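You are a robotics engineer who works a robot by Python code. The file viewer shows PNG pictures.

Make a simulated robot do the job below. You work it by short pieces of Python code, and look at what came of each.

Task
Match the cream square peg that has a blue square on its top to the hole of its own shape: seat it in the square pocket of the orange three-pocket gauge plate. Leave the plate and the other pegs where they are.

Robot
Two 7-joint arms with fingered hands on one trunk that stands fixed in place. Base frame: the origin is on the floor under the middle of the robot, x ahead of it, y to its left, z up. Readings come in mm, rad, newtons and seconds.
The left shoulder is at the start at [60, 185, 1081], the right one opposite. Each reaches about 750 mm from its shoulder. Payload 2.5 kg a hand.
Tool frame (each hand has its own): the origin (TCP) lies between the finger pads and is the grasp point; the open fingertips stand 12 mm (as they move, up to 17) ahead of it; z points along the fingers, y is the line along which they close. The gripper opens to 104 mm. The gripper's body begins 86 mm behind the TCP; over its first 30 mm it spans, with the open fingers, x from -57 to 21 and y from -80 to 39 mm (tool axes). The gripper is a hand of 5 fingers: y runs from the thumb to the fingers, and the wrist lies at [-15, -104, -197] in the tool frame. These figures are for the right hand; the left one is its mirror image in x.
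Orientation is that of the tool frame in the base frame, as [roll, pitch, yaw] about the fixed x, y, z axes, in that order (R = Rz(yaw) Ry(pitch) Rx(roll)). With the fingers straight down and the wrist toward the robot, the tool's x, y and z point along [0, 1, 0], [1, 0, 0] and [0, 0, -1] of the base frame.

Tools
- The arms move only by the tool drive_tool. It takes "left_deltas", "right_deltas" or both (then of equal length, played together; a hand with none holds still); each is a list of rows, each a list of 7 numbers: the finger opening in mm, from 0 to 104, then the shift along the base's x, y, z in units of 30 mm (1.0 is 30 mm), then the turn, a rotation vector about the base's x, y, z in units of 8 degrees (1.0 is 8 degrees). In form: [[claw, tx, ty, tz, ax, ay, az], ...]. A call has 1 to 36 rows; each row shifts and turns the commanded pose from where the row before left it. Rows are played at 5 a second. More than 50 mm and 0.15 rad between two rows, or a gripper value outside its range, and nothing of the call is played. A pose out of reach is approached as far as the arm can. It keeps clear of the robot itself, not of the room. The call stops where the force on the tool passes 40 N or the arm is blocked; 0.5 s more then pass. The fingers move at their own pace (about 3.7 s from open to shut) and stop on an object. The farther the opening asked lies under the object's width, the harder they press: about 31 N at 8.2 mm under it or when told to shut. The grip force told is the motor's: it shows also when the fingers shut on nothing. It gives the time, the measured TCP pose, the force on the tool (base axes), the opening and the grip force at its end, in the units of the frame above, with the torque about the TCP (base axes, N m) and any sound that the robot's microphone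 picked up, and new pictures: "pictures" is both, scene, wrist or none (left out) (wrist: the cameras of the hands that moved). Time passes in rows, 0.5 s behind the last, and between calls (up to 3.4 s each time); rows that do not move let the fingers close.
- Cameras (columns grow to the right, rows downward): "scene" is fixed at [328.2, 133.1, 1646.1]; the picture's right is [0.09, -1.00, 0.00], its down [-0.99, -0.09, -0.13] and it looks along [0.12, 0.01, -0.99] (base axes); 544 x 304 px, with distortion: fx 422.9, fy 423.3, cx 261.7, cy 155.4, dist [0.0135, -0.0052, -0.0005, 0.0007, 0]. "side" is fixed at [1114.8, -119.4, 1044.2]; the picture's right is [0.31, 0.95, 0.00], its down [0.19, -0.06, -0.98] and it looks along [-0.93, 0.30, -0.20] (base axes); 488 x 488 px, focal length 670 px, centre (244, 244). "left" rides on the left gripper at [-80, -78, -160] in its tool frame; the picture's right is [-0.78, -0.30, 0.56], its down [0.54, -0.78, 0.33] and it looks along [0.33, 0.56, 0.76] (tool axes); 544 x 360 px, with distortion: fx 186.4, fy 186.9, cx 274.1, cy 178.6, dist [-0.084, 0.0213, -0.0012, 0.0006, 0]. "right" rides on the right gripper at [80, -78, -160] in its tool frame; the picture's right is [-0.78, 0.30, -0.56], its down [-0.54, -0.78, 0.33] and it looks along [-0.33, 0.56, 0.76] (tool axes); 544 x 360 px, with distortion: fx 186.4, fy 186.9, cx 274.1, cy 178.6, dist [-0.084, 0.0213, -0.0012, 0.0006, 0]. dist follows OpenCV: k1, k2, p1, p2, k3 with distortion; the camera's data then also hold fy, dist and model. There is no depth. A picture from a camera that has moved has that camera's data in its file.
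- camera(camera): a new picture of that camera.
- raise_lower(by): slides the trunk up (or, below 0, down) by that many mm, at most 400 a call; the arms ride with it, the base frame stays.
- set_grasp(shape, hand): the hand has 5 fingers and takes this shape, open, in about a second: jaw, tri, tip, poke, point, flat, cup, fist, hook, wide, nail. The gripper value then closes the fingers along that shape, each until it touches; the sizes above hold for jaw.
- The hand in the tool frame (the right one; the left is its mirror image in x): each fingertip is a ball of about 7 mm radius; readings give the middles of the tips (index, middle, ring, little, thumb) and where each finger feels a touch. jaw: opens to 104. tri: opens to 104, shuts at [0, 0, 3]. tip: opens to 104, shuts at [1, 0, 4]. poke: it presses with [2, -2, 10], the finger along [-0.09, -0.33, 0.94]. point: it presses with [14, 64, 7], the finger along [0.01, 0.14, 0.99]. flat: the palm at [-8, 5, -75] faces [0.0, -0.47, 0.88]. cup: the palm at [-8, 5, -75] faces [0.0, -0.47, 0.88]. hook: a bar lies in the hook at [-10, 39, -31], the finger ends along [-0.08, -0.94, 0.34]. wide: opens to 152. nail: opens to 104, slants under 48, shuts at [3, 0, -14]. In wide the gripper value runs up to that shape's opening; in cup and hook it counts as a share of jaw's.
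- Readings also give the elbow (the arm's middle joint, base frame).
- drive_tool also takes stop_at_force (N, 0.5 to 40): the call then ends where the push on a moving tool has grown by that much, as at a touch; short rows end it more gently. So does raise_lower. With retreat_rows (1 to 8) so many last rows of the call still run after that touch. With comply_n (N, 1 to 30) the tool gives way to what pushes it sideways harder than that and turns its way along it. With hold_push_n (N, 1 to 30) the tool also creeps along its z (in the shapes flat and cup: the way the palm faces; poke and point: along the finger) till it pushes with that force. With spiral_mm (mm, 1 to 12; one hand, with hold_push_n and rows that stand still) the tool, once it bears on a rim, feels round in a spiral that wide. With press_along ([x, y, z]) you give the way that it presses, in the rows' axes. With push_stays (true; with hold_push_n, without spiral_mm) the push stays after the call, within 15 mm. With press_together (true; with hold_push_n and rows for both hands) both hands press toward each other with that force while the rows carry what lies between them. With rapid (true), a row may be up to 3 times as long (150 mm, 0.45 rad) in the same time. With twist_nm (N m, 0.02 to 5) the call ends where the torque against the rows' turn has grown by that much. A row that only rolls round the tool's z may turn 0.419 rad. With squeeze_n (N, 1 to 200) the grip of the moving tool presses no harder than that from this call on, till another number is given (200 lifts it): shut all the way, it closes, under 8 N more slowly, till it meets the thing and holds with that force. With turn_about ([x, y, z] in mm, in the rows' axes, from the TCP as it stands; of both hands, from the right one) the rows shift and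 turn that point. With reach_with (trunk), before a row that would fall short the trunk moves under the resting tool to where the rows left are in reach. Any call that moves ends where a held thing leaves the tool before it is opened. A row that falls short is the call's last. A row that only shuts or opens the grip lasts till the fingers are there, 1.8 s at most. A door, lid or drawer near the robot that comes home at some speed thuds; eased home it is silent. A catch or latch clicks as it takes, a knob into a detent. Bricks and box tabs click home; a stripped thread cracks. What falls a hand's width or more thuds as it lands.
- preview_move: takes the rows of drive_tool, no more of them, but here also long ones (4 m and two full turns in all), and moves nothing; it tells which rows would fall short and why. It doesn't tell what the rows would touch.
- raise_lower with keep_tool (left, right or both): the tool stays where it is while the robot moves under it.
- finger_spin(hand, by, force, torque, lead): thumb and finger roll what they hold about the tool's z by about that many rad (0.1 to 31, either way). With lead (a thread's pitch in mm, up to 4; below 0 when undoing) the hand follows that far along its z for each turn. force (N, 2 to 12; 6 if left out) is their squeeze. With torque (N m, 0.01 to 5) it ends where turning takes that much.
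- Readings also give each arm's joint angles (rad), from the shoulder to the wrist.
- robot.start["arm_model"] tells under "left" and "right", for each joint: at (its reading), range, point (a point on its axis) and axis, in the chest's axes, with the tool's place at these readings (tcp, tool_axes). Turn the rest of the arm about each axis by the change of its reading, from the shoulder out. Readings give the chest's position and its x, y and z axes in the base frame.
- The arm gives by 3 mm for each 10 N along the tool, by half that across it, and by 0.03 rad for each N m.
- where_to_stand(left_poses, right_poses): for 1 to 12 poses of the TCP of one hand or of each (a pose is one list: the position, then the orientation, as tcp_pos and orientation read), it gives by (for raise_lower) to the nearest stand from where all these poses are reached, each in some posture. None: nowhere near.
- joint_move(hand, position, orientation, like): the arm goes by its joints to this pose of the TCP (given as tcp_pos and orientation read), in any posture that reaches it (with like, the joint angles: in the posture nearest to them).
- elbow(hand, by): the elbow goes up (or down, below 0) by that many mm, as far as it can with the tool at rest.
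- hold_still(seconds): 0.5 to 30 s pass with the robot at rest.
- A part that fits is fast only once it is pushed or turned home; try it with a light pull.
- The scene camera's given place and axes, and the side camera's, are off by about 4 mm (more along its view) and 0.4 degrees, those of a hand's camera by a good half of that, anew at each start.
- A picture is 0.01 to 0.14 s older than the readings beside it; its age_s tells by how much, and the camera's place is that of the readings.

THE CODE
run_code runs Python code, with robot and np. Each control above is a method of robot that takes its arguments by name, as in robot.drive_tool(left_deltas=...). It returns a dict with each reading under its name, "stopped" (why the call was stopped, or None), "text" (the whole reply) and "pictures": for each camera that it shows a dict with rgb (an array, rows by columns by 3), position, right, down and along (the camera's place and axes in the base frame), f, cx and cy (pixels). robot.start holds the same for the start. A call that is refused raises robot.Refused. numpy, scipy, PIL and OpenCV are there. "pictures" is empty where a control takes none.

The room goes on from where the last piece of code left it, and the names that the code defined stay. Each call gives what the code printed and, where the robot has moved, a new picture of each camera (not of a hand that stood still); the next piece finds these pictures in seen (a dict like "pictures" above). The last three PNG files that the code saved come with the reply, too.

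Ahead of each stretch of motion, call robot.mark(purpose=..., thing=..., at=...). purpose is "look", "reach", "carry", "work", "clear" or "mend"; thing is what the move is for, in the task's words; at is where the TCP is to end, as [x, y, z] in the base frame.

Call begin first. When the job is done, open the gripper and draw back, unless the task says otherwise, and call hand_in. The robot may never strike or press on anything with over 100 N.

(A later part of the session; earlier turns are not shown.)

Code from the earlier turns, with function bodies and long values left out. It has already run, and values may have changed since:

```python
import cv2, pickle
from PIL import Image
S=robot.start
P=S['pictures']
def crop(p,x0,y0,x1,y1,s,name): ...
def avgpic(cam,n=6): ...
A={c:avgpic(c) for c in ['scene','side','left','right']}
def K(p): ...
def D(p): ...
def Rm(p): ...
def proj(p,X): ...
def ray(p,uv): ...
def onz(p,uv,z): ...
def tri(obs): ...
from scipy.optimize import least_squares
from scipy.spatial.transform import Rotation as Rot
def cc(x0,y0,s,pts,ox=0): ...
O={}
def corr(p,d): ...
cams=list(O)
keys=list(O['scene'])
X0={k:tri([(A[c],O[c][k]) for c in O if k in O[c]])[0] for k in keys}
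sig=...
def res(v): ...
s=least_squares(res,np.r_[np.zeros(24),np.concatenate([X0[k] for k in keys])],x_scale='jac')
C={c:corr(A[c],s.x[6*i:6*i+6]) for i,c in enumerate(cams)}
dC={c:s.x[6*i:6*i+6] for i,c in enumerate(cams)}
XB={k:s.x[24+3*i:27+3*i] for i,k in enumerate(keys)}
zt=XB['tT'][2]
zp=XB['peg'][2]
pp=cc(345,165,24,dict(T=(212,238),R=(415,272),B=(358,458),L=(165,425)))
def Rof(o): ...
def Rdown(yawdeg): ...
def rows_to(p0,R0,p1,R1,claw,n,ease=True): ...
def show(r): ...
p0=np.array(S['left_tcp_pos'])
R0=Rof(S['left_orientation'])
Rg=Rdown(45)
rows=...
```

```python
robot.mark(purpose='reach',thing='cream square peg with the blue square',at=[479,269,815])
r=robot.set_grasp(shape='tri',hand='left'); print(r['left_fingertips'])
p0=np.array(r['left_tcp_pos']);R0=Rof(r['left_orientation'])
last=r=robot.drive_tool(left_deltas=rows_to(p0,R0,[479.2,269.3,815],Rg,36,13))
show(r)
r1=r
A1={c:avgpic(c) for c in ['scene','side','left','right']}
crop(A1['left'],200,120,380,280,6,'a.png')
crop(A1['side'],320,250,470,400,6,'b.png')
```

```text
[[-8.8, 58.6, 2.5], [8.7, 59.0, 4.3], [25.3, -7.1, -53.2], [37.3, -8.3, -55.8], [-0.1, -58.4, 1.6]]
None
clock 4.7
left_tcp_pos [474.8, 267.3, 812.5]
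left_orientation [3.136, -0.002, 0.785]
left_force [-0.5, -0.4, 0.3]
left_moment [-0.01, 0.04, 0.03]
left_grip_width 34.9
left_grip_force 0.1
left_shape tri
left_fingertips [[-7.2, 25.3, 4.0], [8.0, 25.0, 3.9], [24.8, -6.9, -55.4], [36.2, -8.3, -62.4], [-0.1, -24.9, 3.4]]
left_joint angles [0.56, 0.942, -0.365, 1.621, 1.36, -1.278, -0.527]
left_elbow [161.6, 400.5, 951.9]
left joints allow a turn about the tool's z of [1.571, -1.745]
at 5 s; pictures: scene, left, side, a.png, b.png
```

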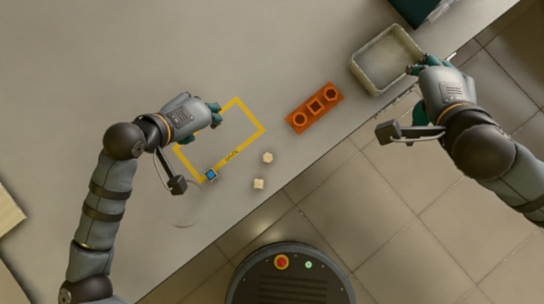

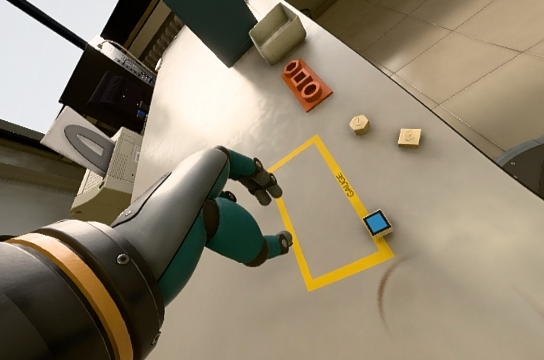

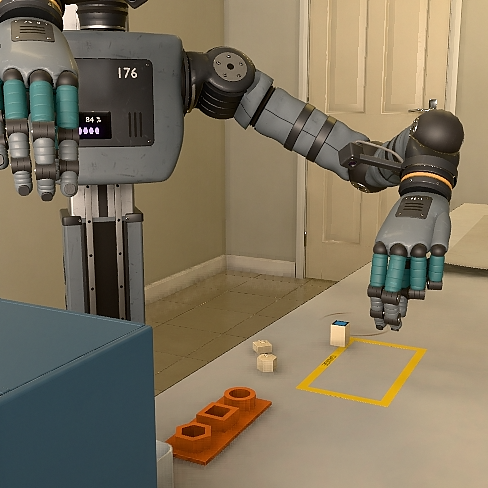

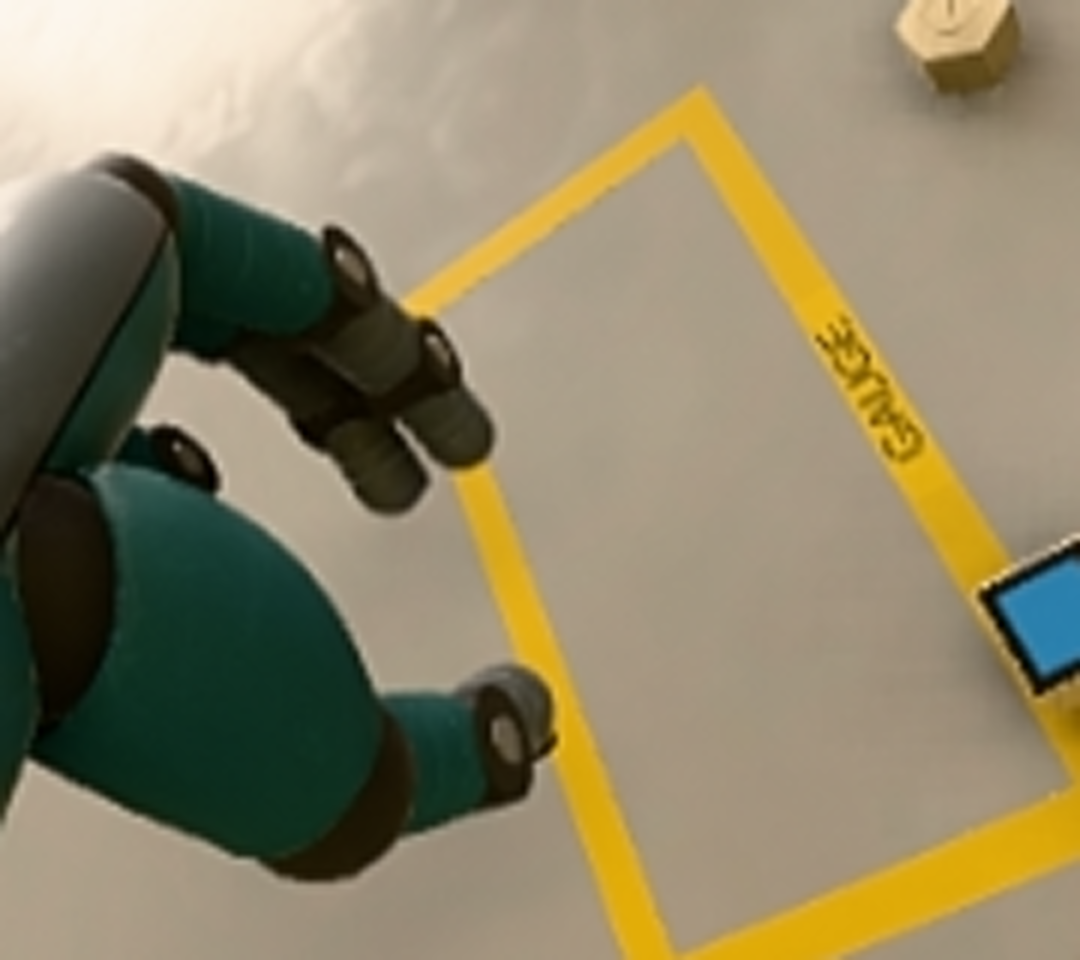

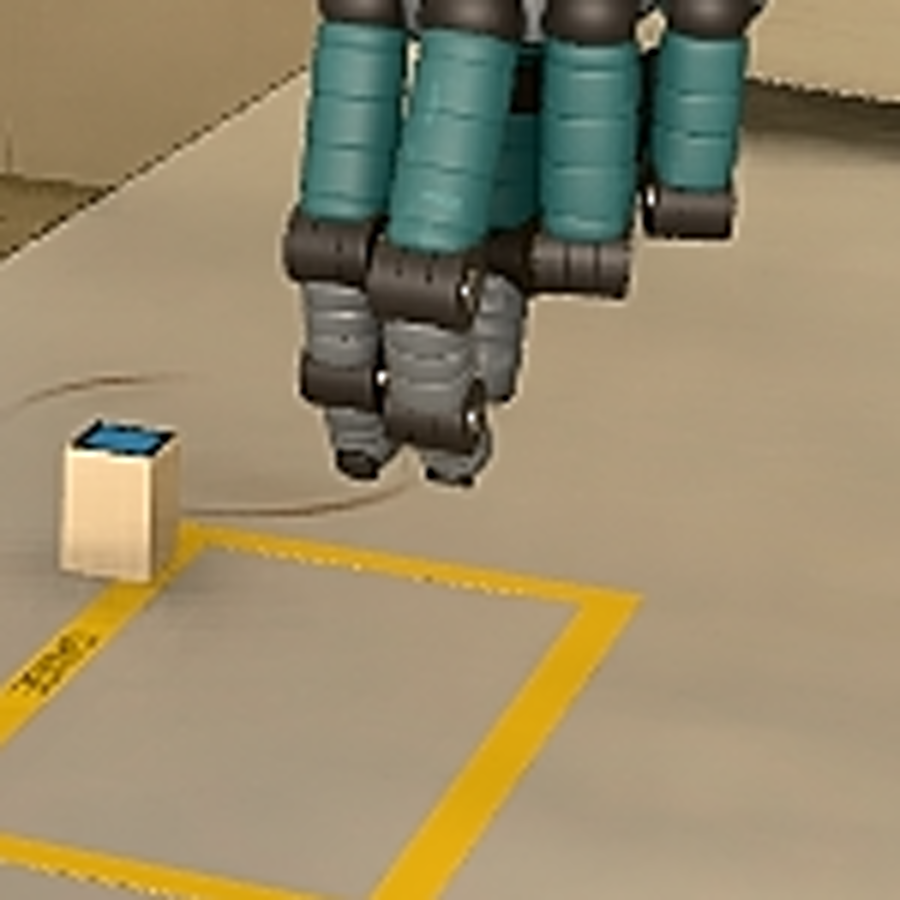

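```python
print(r1['text'])
print(r1['pictures']['left']['position'],A1['left']['position'],seen['left']['position'])
def bluec(p,box):
    x0,y0,x1,y1=box; f=p['rgb'].astype(float)[y0:y1,x0:x1]; w=np.clip(f[...,2]-f[...,0]-20,0,None)
    yy,xx=np.mgrid[y0:y1,x0:x1]; return np.array([(w*xx).sum(),(w*yy).sum()])/w.sum()
bx={'scene':(200,164,222,186),'side':(328,314,354,330),'left':(360,205,395,240)}
for c in bx: print(c,bluec(A1[c],bx[c]),bluec(seen[c],bx[c]), bluec(r1['pictures'][c],bx[c]) if c in r1['pictures'] else None)
C1={c:corr(A1[c],dC[c]) for c in A1}
print(tri([(C1[c],bluec(A1[c],bx[c])) for c in bx]))
print({k:proj(C1['left'],XB[k]).round(1) for k in ['tT','tR','tB','tL','rnd']})
crop(A1['left'],352,198,402,248,18,'a.png')
crop(A1['side'],320,312,360,355,20,'b.png')
crop(A1['scene'],195,159,227,191,24,'c.png')
```

```text
clock: 4.7
left_tcp_pos: [474.8, 267.3, 812.5]
left_orientation: [3.136, -0.002, 0.785]
left_force: [-0.5, -0.4, 0.3]
left_moment: [-0.01, 0.04, 0.03]
left_grip_width: 34.9
left_grip_force: 0.1
left_shape: tri
left_fingertips: [[-7.2, 25.3, 4.0], [8.0, 25.0, 3.9], [24.8, -6.9, -55.4], [36.2, -8.3, -62.4], [-0.1, -24.9, 3.4]]
left_joint angles: [0.56, 0.942, -0.365, 1.621, 1.36, -1.278, -0.527]
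left_elbow: [161.6, 400.5, 951.9]
right_tcp_pos: [518.8, -95.4, 983.3]
right_orientation: [-3.139, 0.0, 1.571]
right_force: [-0.2, 0.4, 0.0]
right_moment: [0.0, -0.02, -0.01]
right_grip_width: 103.8
right_grip_force: 0.0
right_shape: jaw
right_fingertips: [[6.2, 58.3, 3.9], [-10.9, 59.5, 3.1], [-28.2, 58.9, 0.4], [-43.3, 56.8, -18.6], [0.5, -58.8, 1.6]]
right_joint angles: [1.66, 0.609, -1.307, 1.717, -2.026, 1.564, -2.093]
right_elbow: [291.5, -321.3, 1104.0]
left joints allow a turn about the tool's z of: [1.571, -1.745]
trunk travel left (down, up): [-636.0, 214.0]
chest position: [4.5, 0.5, 1080.3]
chest axes: [[1.0, 0.0, -0.0039], [0.0, 1.0, -0.0009], [0.0039, 0.0009, 1.0]]
Traceback (most recent call last):
  File "code9", line 3, in <module>
    print(r1['pictures']['left']['position'],A1['left']['position'],seen['left']['position'])
          ~~~~~~~~~~~~~~^^^^^^^^
KeyError: 'left'
at 5 s; pictures: none, as the robot has not moved
```

```python
print(A1['left']['position'])
def bluec(p,box):
    x0,y0,x1,y1=box; f=p['rgb'].astype(float)[y0:y1,x0:x1]; w=np.clip(f[...,2]-f[...,0]-20,0,None)
    yy,xx=np.mgrid[y0:y1,x0:x1]; return np.array([(w*xx).sum(),(w*yy).sum()])/w.sum()
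bx={'scene':(200,164,222,186),'side':(328,314,354,330),'left':(360,205,395,240)}
A1b={c:avgpic(c) for c in ['scene','side','left']}
for c in bx: print(c,bluec(A1[c],bx[c]),bluec(A1b[c],bx[c]))
print(A1b['left']['position'])
rr=robot.camera(camera='left'); print(rr.keys())
C1={c:corr(A1b[c],dC[c]) for c in A1b}
print(tri([(C1[c],bluec(A1b[c],bx[c])) for c in bx]))
print({k:proj(C1['left'],XB[k]).round(1) for k in ['tT','tR','tB','tL','rnd']})
crop(A1b['left'],352,198,402,248,18,'a.png')
crop(A1b['side'],320,312,360,355,20,'b.png')
crop(A1b['scene'],195,159,227,191,24,'c.png')
```

```text
[362.7 265.  972.1]
scene [210.29022606 174.24667553] [210.29027963 174.24667111]
side [340.06334165 322.81645885] [340.05469915 322.81601193]
left [376.18937674 222.33223388] [376.1829412  222.32554891]
[362.7 265.  972.1]
dict_keys(['stopped', 'text', 'taken', 'pictures'])
(array([388.89688782, 243.20099556, 781.83933824]), [array([-0.05,  0.08]), array([0.06, 0.03]), array([-0.12, -0.2 ])])
{'tT': array([[263.6, 170. ]]), 'tR': array([[315.8, 132.6]]), 'tB': array([[394.9, 256.1]]), 'tL': array([[307., 292.]]), 'rnd': array([[309.1,  87.9]])}
at 5 s; pictures: a.png, b.png, c.png
```

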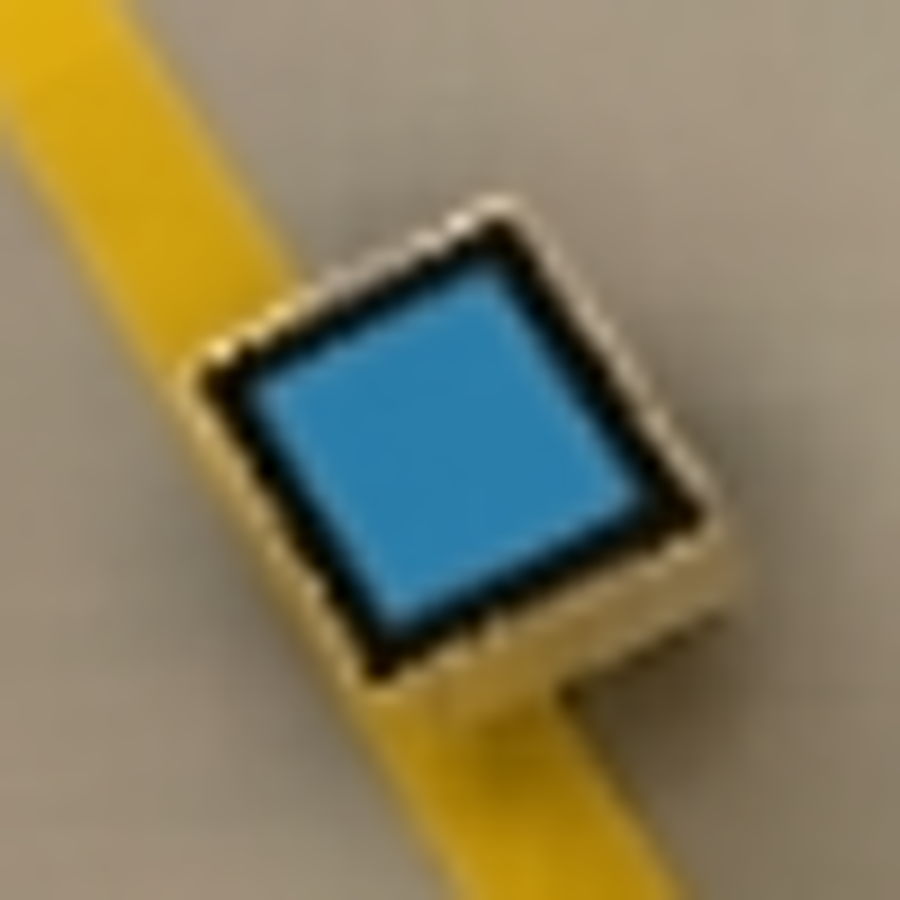

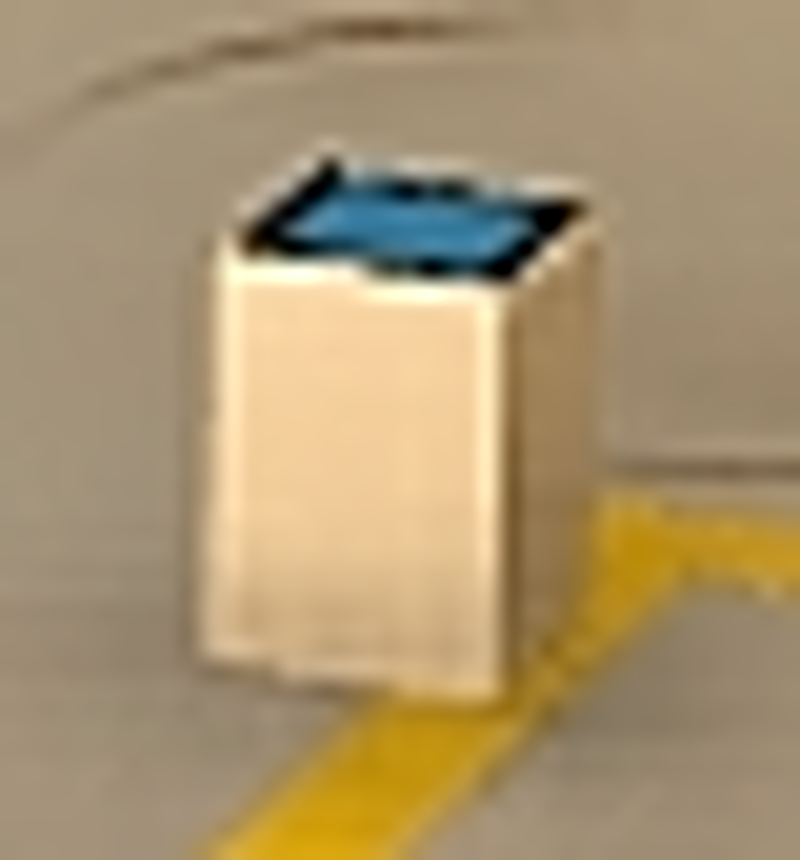

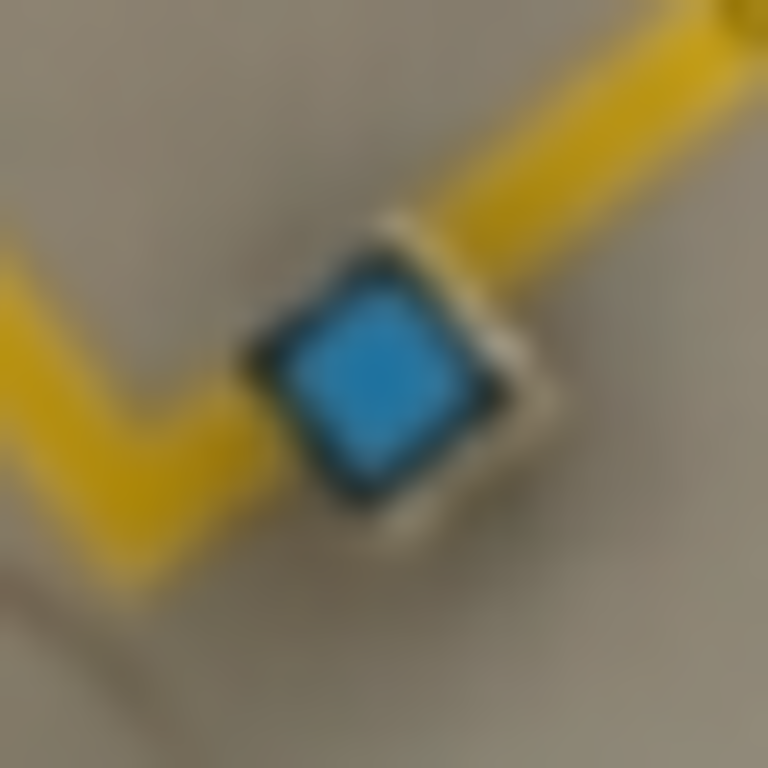

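```python
print(p0)
pp=cc(352,198,18,dict(a=(190,376),b=(503,210),c=(716,522),d=(372,692)))
Q=np.array([onz(C1['left'],pp[k],781.8) for k in pp]);print(Q.round(2),Q.mean(0))
for i in range(4):
    d=Q[(i+1)%4]-Q[i];print(np.linalg.norm(d).round(2),np.degrees(np.arctan2(d[1],d[0]))%90)
pp=cc(352,198,18,dict(a=(168,370),b=(508,186),c=(738,528),d=(365,715)))
Q=np.array([onz(C1['left'],pp[k],781.8) for k in pp])
for i in range(4):
    d=Q[(i+1)%4]-Q[i];print(np.linalg.norm(d).round(2),np.degrees(np.arctan2(d[1],d[0]))%90)
def shift(a,b,box):
    x0,y0,x1,y1=box
    f=lambda p:(p['f32'][y0:y1,x0:x1,0]-p['f32'][y0:y1,x0:x1,2]).astype(np.float32)
    w=np.eye(2,3,dtype=np.float32); c,w=cv2.findTransformECC(f(a),f(b),w,cv2.MOTION_TRANSLATION,(3,100,1e-6),None,1); return round(c,4),w[:,2].round(3)
print(shift(A['side'],A1b['side'],(175,380,280,470)),shift(A['scene'],A1b['scene'],(280,76,348,138)))
# tips overlay
def tipsW(r):
    return np.array(r['left_tcp_pos'])+Rof(r['left_orientation']).apply(np.array(r['left_fingertips']))
def overlay(p,box,s,name,pts=(),polys=(),balls=()):
    x0,y0,x1,y1=box
    im=cv2.resize(np.ascontiguousarray(p['rgb'][y0:y1,x0:x1]),None,fx=s,fy=s,interpolation=cv2.INTER_CUBIC)
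    T=lambda X:np.round((proj(p,X)-[x0,y0]+.5)*s).astype(np.int32)
    for X in pts: cv2.circle(im,tuple(map(int,T(X)[0])),3,(255,0,255),-1)
    for X,col in polys: cv2.polylines(im,[T(X)],True,col,1,cv2.LINE_AA)
    for X in balls:
        d=X-p['position'];d/=np.linalg.norm(d);a=np.cross(d,[0,0.3,1]);a/=np.linalg.norm(a);b=np.cross(d,a)
        t=np.linspace(0,2*np.pi,40)[:,None];cv2.polylines(im,[T(X+7*(a*np.cos(t)+b*np.sin(t)))],True,(255,0,255),1,cv2.LINE_AA)
    Image.fromarray(im).save(name)
tw=tipsW(r1)[[0,1,4]]
overlay(C1['left'],(235,150,315,265),9,'a.png',balls=tw)
overlay(C1['side'],(360,290,420,340),14,'b.png',balls=tw)
overlay(C1['left'],(272,50,340,120),13,'c.png',polys=[([XB[a+k] for k in 'TRBL'],(0,255,255)) for a in 'iop'])
```

```text
[ 391.1  357.2 1022. ]
[[401.27 243.36 781.8 ]
 [388.94 230.95 781.8 ]
 [376.39 243.31 781.8 ]
 [389.02 256.06 781.8 ]] [388.90507153 243.42089942 781.8       ]
17.5 45.19808546087097
17.62 45.434624422008966
17.95 45.28305858738254
17.65 43.98365952939165
19.16 45.605629368718695
19.22 44.89653278183522
19.49 45.67912361928002
19.26 43.90320049591628
(0.9994, array([-0.01 , -0.018], dtype=float32)) (0.9992, array([0.001, 0.015], dtype=float32))
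at 5 s; pictures: a.png, b.png, c.png
```

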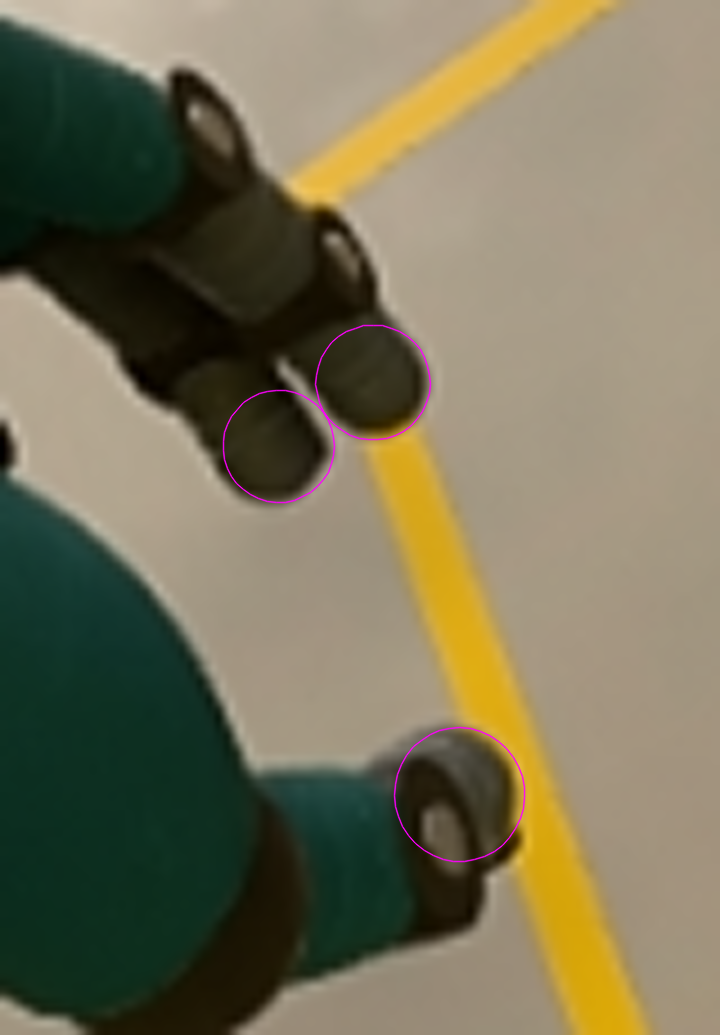

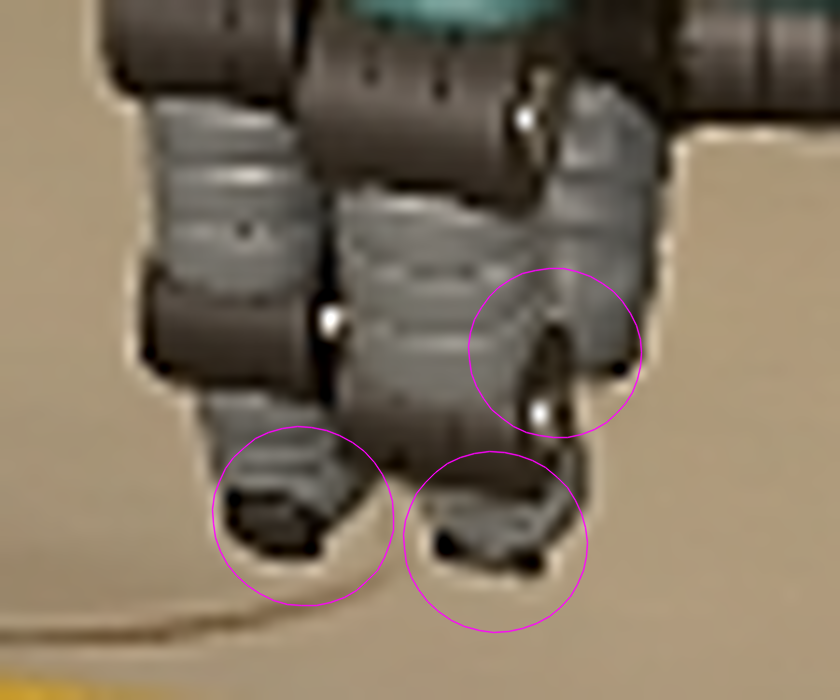

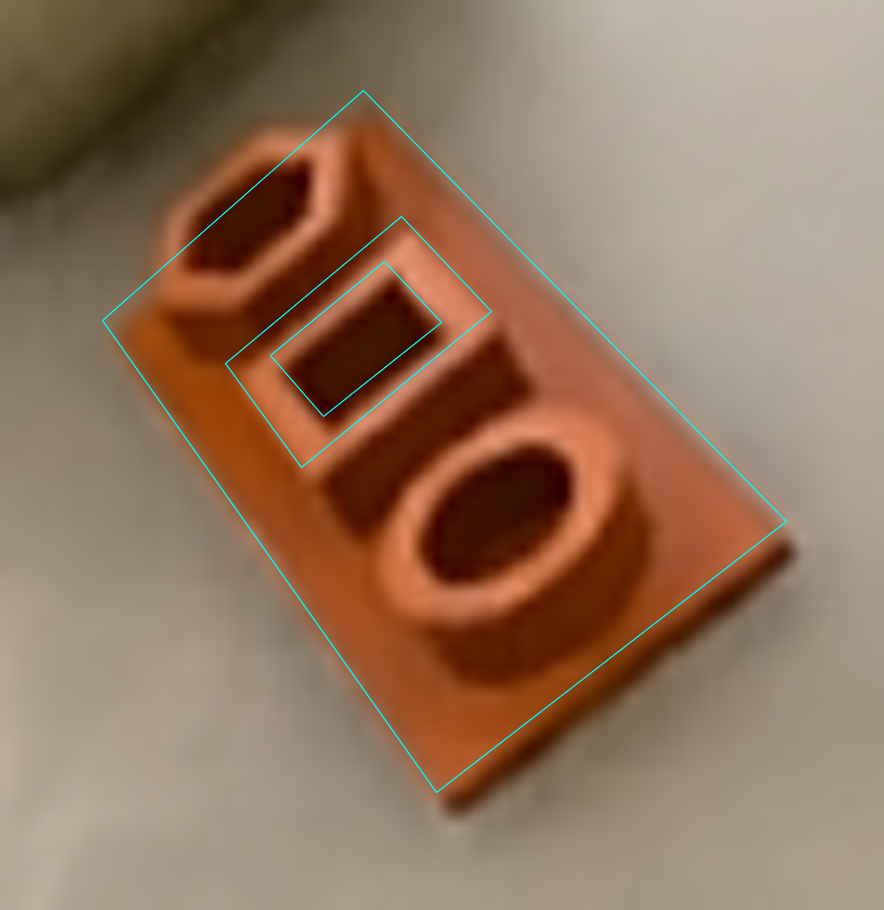

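```python
crop(A1b['left'],272,50,340,120,13,'a.png')
crop(A1b['left'],295,230,405,300,9,'b.png')
crop(A1b['left'],300,120,335,150,20,'c.png')
```

```text
at 5 s; pictures: a.png, b.png, c.png
```

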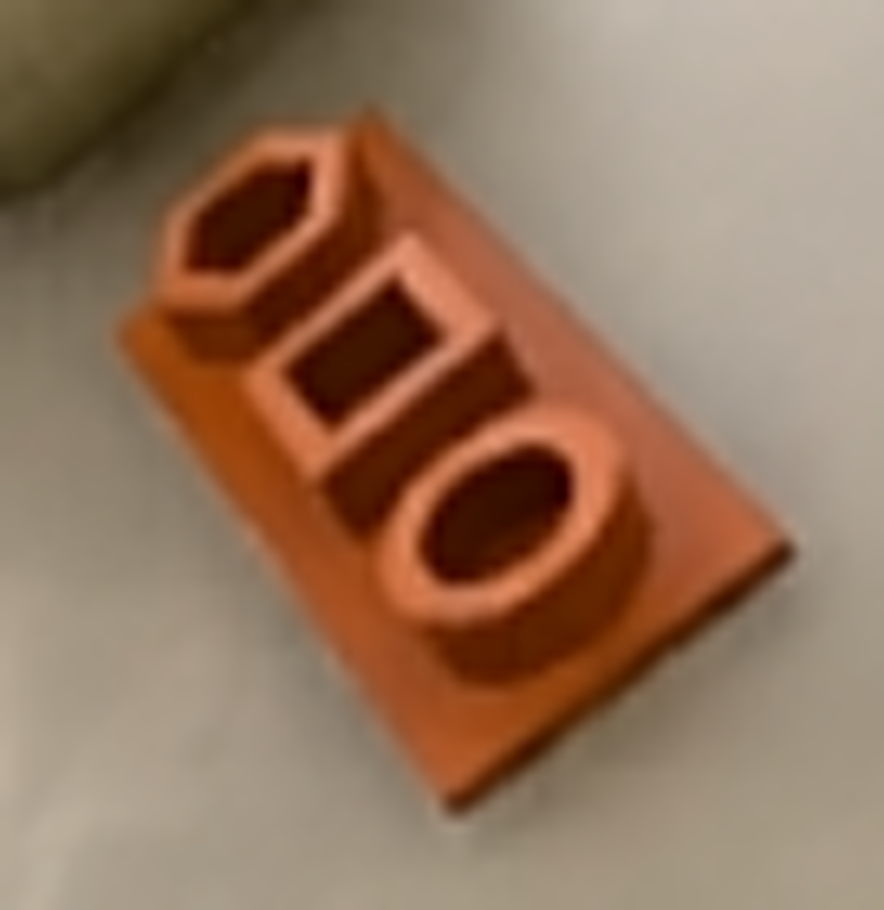

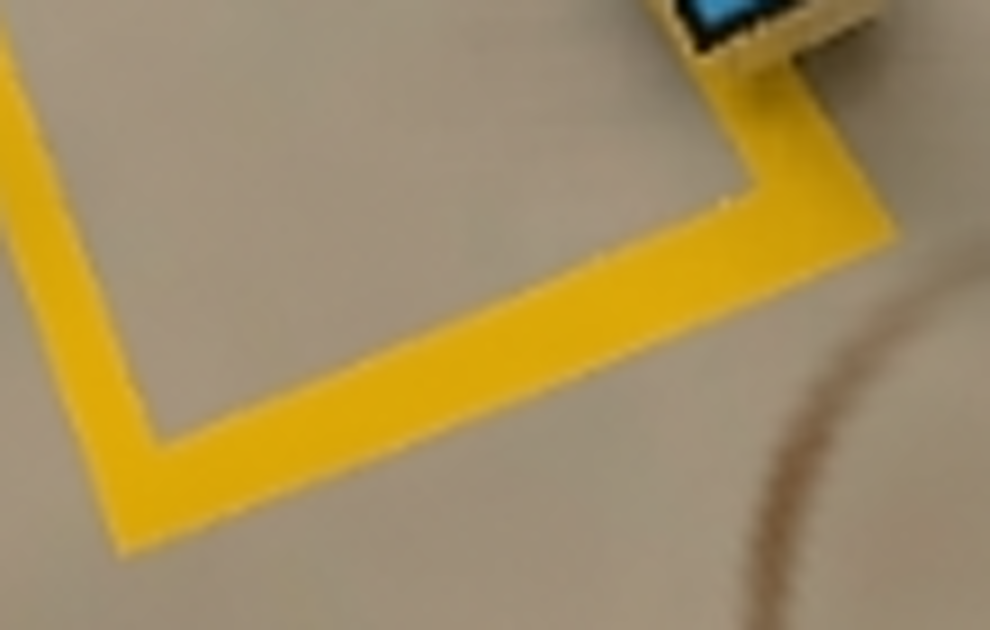

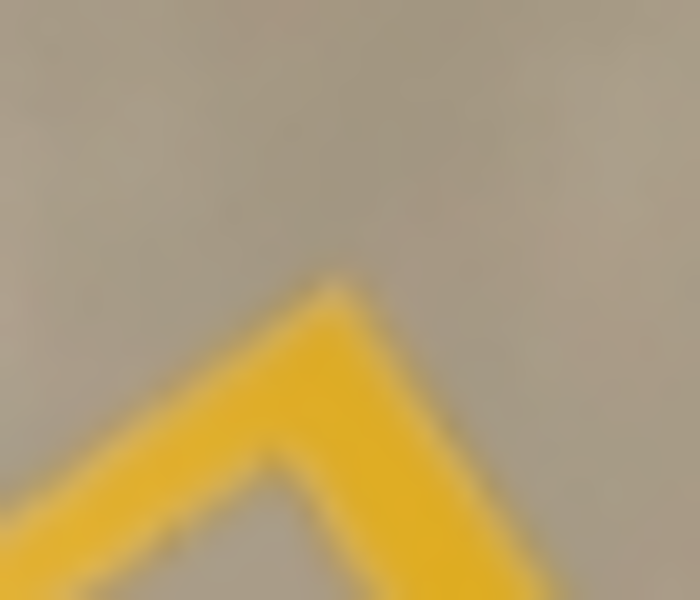

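```python
V={c:(c,A[c],dict(O[c])) for c in O}
V['left1']=('left',A1b['left'],{**cc(272,50,13,dict(iT=(279,372),iR=(394,275),iB=(450,337),iL=(331,432),oT=(240,375),oR=(410,230),oB=(502,322),oL=(312,483),pT=(112,335),pR=(370,105),pB=(792,535),pL=(443,803),rnd=(497,513),hex=(248,215))),
  **cc(295,230,9,dict(tB=(902,237),tL=(120,560))),**cc(300,120,20,dict(tR=(338,270))),'peg2':bluec(A1b['left'],bx['left'])})
for c in ('scene','side'): V[c][2]['peg2']=bluec(A1b[c],bx[c])
XB['peg2']=np.array([388.9,243.2,781.8])
tl=cc(235,150,9,dict(i=(371,380),m=(272,449),t=(453,790))); ts=cc(360,290,14,dict(i=(292,466),m=(503,478)))
anch=[('left1',tw[0],tl['i'],.6),('left1',tw[1],tl['m'],.6),('left1',tw[2],tl['t'],.6),('side',tw[0],ts['i'],1.0),('side',tw[1],ts['m'],1.0)]
def bundle(V,anch,ref):
    keys=list(XB); vs=[v for v in V if V[v][0] in('left','right') and v!=ref]; n0=24+6*len(vs)
    def un(v):
        d={c:v[6*i:6*i+6] for i,c in enumerate(cams)}; e={c:v[24+6*i:30+6*i] for i,c in enumerate(vs)}
        X={k:v[n0+3*i:n0+3+3*i] for i,k in enumerate(keys)}
        Q={n:corr(p,d[c]+e.get(n,0)) for n,(c,p,o) in V.items()}
        return d,e,X,Q
    def res(v):
        d,e,X,Q=un(v); r=[]
        for c in d: r+=list(d[c]/np.array(sig[c]))
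        for c in e: r+=list(e[c]/np.array([1,1,1,.002,.002,.002]))
        for n,(c,p,o) in V.items():
            ks=list(o); r+=list(((proj(Q[n],[X[k] for k in ks])-np.array([o[k] for k in ks]))/0.25).ravel())
        for n,Xa,uv,sg in anch: r+=list((proj(Q[n],Xa)[0]-uv)/sg)
        for g in (['tT','tR','tB','tL'],['pT','pR','pB','pL'],['iT','iR','iB','iL','oT','oR','oB','oL','rnd','hex'],['peg','peg2']):
            z=np.array([X[k][2] for k in g]); r+=list((z-z.mean())/0.1)
        return np.array(r)
    s=least_squares(res,np.r_[np.zeros(n0),np.concatenate([XB[k] for k in keys])],x_scale='jac')
    print('cost',s.cost,len(s.fun)); return un(s.x)
np.set_printoptions(suppress=True,linewidth=150)
dC,eC,XB,QV=bundle(V,anch,'left1')
for c in dC: print(c,dC[c].round(4))
for c in eC: print(c,eC[c].round(4))
for k in XB: print(k,XB[k].round(1))
for n,Xa,uv,sg in anch: print(n,proj(QV[n],Xa)[0]-uv)
pc=np.array(r1['left_tcp_pos']);Rc=Rof(r1['left_orientation'])
print(robot.preview_move(left_deltas=rows_to(pc,Rc,[389,243,800],Rg,36,6)+[[36,0,0,-.8,0,0,0]])['text'])
print(robot.preview_move(left_deltas=[[36,0,0,0,0,0,0]])['text'],tipsW(r1).round(1))
```

```text
cost 55.36834293059218 248
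scene [ 1.0938 -0.424  -9.9121 -0.0003 -0.002   0.0037]
side [ 1.7007  1.5404 -2.7409  0.0012  0.0015  0.0001]
right [-0.3041  0.1915  2.0619  0.0028 -0.0007 -0.003 ]
left [ 2.6444  0.5197  1.228  -0.0012 -0.0006 -0.0002]
right [-0.1188  0.0748  0.3299  0.0009 -0.0002 -0.0013]
left [ 0.8332  0.3455  0.5363  0.0005 -0.0007 -0.0004]
iT [570.7  35.8 765.9]
iR [557.2  22.8 765.9]
iB [543.7  36.1 766. ]
iL [557.3  48.7 766. ]
oT [578.3  35.5 766. ]
oR [557.3  15.2 765.9]
oB [536.2  35.9 765.9]
oL [557.7  56.8 766. ]
pT [621.1   7.1 753.8]
pR [585.9 -28.1 753.8]
pB [492.8  64.8 753.8]
pL [528.2 100.  753.8]
rnd [526.2  67.  766. ]
hex [588.4   4.9 766. ]
tT [569.7 208.1 750.6]
tR [498.1 137.6 750.7]
tB [369.6 266.2 750.6]
tL [440.4 337.  750.6]
peg [480.  269.  777.8]
peg2 [389.2 242.9 777.8]
left1 [-0.23323835  0.0509367 ]
left1 [ 0.29689167 -0.5128506 ]
left1 [0.18096465 0.29640088]
side [ 0.76783905 -0.05985697]
side [-0.66564096  0.88069855]
every row is in reach
left fingertips at the last pose, as now bent (base frame): [[403.0, 221.0, 773.0], [414.0, 232.0, 773.0], [404.0, 267.0, 832.0], [411.0, 275.0, 839.0], [373.0, 262.0, 774.0]]
every row is in reach
left fingertips at the last pose, as now bent (base frame): [[489.0, 245.0, 810.0], [500.0, 256.0, 810.0], [490.0, 291.0, 869.0], [497.0, 300.0, 876.0], [459.0, 286.0, 811.0]] [[487.6 244.3 808.6]
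 [498.2 255.3 808.8]
 [487.2 289.9 867.9]
 [494.2 298.9 874.9]
 [457.1 284.8 809. ]]
at 5 s; pictures: scene, side
```

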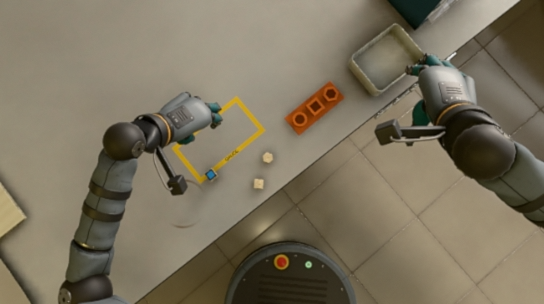

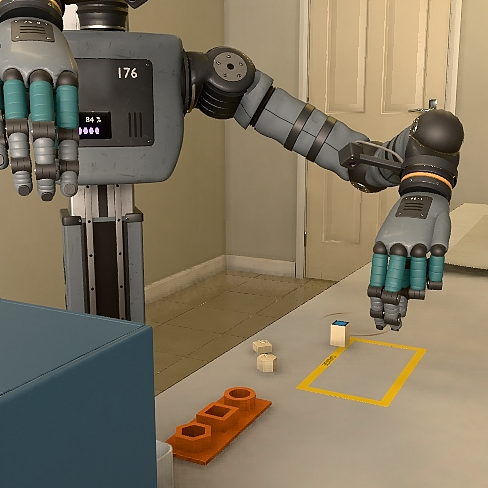

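```python
def path_rows(p0,R0,ctrl,R1,claw,n):
    Pts=[np.array(p0,float)]+[np.array(c,float) for c in ctrl]
    t=np.linspace(0,1,n+1); s=t*t*(3-2*t)
    from math import comb
    m=len(Pts)-1
    X=sum(comb(m,i)*(s**i*(1-s)**(m-i))[:,None]*Pts[i] for i in range(m+1))
    rv=np.degrees((R1*R0.inv()).as_rotvec())
    return [[float(claw)]+list(map(float,d/30))+list(map(float,rv*k/8)) for d,k in zip(np.diff(X,axis=0),np.diff(s))]
def pose(r): return np.array(r['left_tcp_pos']),Rof(r['left_orientation'])
robot.mark(purpose='reach',thing='cream square peg with the blue square',at=[389,243,795])
pc,Rc=pose(last)
last=r2=robot.drive_tool(left_deltas=path_rows(pc,Rc,[[389,243,815],[389,242.7,795]],Rg,36,7))
show(r2)
A2={c:avgpic(c,4) for c in ['side','left']}
def sq(c,w,yaw,R=None):
    M=Rot.from_euler('z',yaw,degrees=True) if R is None else R
    return np.array(c)+M.apply(np.array([[1,1,0],[1,-1,0],[-1,-1,0],[-1,1,0]])*w/2)
tw2=tipsW(r2)[[0,1,4]]
overlay(corr(A2['left'],dC['left']),(240,160,330,260),9,'a.png',balls=tw2,polys=[(sq(XB['peg2'],19,45),(0,255,0))])
overlay(corr(A2['side'],dC['side']),(310,285,380,355),12,'b.png',balls=tw2,polys=[(sq(XB['peg2'],19,45),(0,255,0))])
```

```text
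None
clock 6.5
left_tcp_pos [391.3, 244.4, 796.6]
left_orientation [3.141, 0.004, 0.785]
left_force [0.8, -0.2, -0.3]
left_moment [0.0, -0.01, 0.0]
left_grip_width 34.9
left_grip_force 0.1
left_shape tri
left_fingertips [[-7.2, 25.3, 4.0], [8.0, 25.0, 3.9], [24.8, -6.9, -55.4], [36.2, -8.3, -62.4], [-0.1, -24.9, 3.4]]
left_joint angles [0.108, 1.162, -0.187, 2.021, 1.379, -1.066, -0.339]
left_elbow [93.6, 431.7, 972.8]
left joints allow a turn about the tool's z of [2.967, -1.571]
at 7 s; pictures: scene, left, side, a.png, b.png
```

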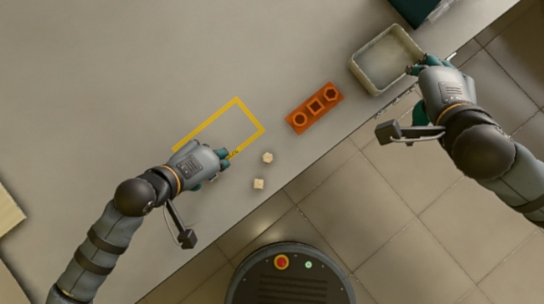

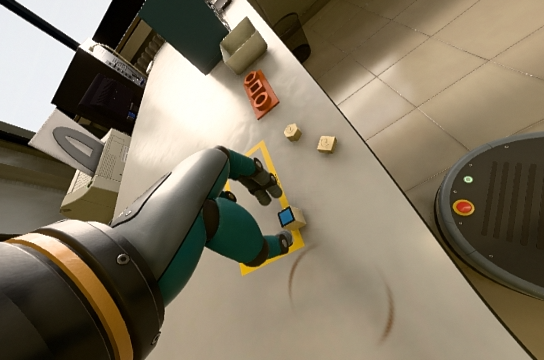

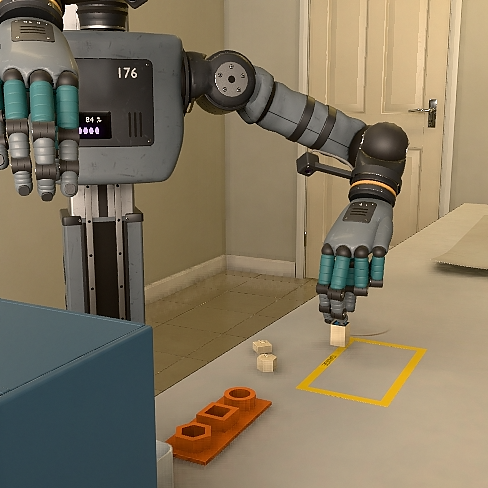

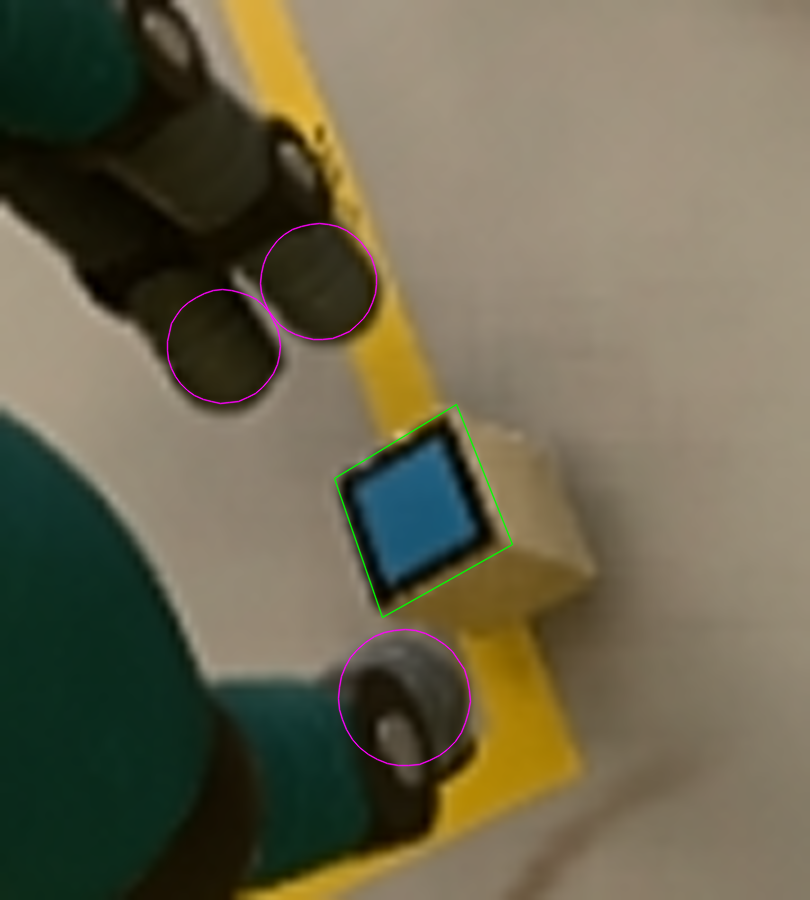

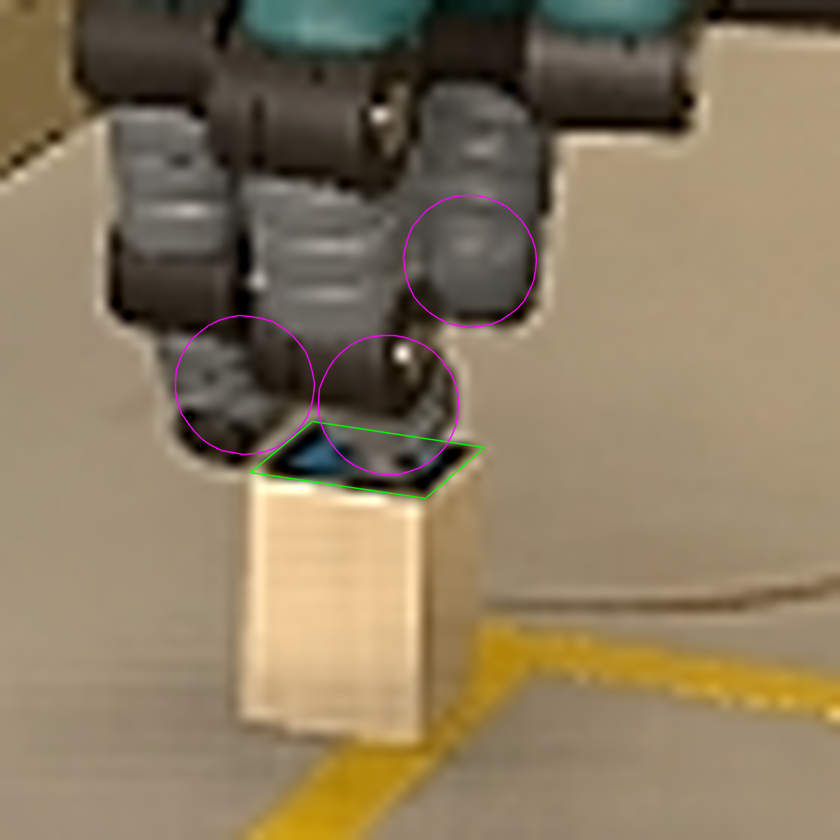

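```python
Rt0=Rof(S['left_orientation']); cam_t=Rt0.inv().apply(P['left']['position']-np.array(S['left_tcp_pos'])); camR_t=Rm(P['left'])@Rt0.as_matrix()
print(cam_t)
def toolpose(p):
    R=Rot.from_matrix(Rm(p).T@camR_t); return p['position']-R.apply(cam_t),R
for p,r in ((A1b['left'],r1),(A2['left'],r2),(seen['left'],r2)):
    t,R=toolpose(p); print(t.round(2),R.as_euler('xyz').round(4),r['left_tcp_pos'],r['left_orientation'])
q=corr(A2['left'],dC['left']); uv=bluec(A2['left'],(276,204,298,229))
Xp=onz(q,uv,777.8); t,R=toolpose(A2['left']); print(Xp,R.inv().apply(Xp-t))
print(tri([(q,uv),(QV['left1'],V['left1'][2]['peg2'])]))
print(tri([(q,uv),(QV['side'],V['side'][2]['peg2'])]))
print(robot.preview_move(left_deltas=[[36,0,0,0,0,0,0]])['text'],tipsW(r2).round(1))
```

```text
[ -79.92429769  -76.83134661 -159.98134522]
[474.35 267.03 812.68] [ 3.1371 -0.0027  0.7859] [474.8, 267.3, 812.5] [3.136, -0.002, 0.785]
[391.34 244.76 794.43] [3.1411 0.0041 0.7861] [391.3, 244.4, 796.6] [3.141, 0.004, 0.785]
[391.34 244.76 794.43] [3.1411 0.0041 0.7861] [391.3, 244.4, 796.6] [3.141, 0.004, 0.785]
[389.63985782 243.2252087  777.8       ] [-2.21428757 -0.12740592 16.64163519]
(array([388.98423699, 243.14244132, 778.87923893]), [array([ 0.  , -0.08]), array([0.  , 0.09])])
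(array([389.43500408, 242.97386006, 777.90025474]), [array([ 0.18, -0.18]), array([ 0.22, -0.04])])
every row is in reach
left fingertips at the last pose, as now bent (base frame): [[403.0, 221.0, 792.0], [415.0, 232.0, 792.0], [404.0, 266.0, 851.0], [411.0, 275.0, 858.0], [374.0, 262.0, 793.0]] [[404.1 221.4 792.6]
 [414.6 232.4 792.7]
 [404.1 267.  851.9]
 [411.2 276.1 858.8]
 [373.6 261.9 793.2]]
at 7 s; pictures: scene, side
```

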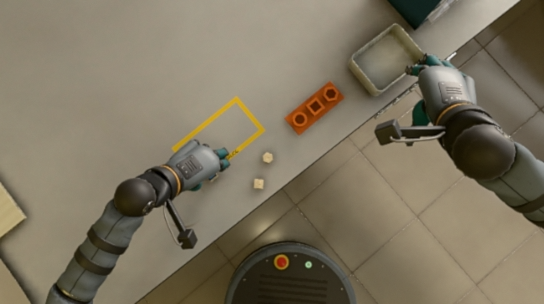

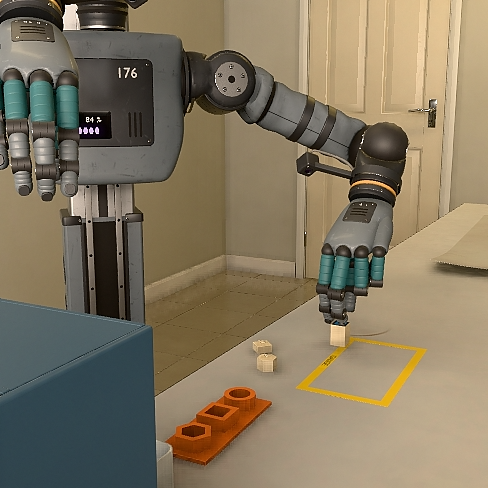

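```python
robot.mark(purpose='reach',thing='cream square peg with the blue square',at=[389.3,242.8,776.3])
t,R=toolpose(A2['left'])
last=r3=robot.drive_tool(left_deltas=path_rows(t,R,[[389.3,242.8,790],[389.3,242.8,776.3]],Rg,28,4))
show(r3)
A3={c:avgpic(c,4) for c in ['side','left']}
t,R=toolpose(A3['left']);print(t,R.as_euler('xyz'))
tw3=t+R.apply(np.array(r3['left_fingertips'])[[0,1,4]])
q=corr(A3['left'],dC['left']); uv=bluec(A3['left'],(268,200,296,229))
Xp=onz(q,uv,777.8); print(Xp,R.inv().apply(Xp-t))
overlay(q,(240,160,330,260),9,'a.png',balls=tw3,polys=[(sq(XB['peg2'],19,45),(0,255,0))])
overlay(corr(A3['side'],dC['side']),(310,285,380,355),12,'b.png',balls=tw3,polys=[(sq(XB['peg2'],19,45),(0,255,0))])
```

```text
None
clock 7.8
left_tcp_pos [389.5, 243.1, 778.6]
left_orientation [-3.137, 0.001, 0.785]
left_force [-0.8, 0.7, -0.4]
left_moment [0.01, 0.02, -0.02]
left_grip_width 26.3
left_grip_force 0.1
left_shape tri
left_fingertips [[-9.0, 20.8, 3.9], [9.6, 20.9, 3.9], [24.8, -6.9, -55.4], [36.2, -8.3, -62.4], [0.8, -25.1, 3.9]]
left_joint angles [0.086, 1.14, -0.213, 2.012, 1.335, -1.038, -0.346]
left_elbow [88.7, 428.7, 966.8]
left joints allow a turn about the tool's z of [2.967, -1.571]
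[386.90393164 242.24057799 778.12356384] [-3.13257769  0.00011223  0.78671212]
[388.64751313 242.29898355 777.8       ] [1.27266676 1.19613964 0.3126507 ]
at 8 s; pictures: scene, left, side, a.png, b.png
```

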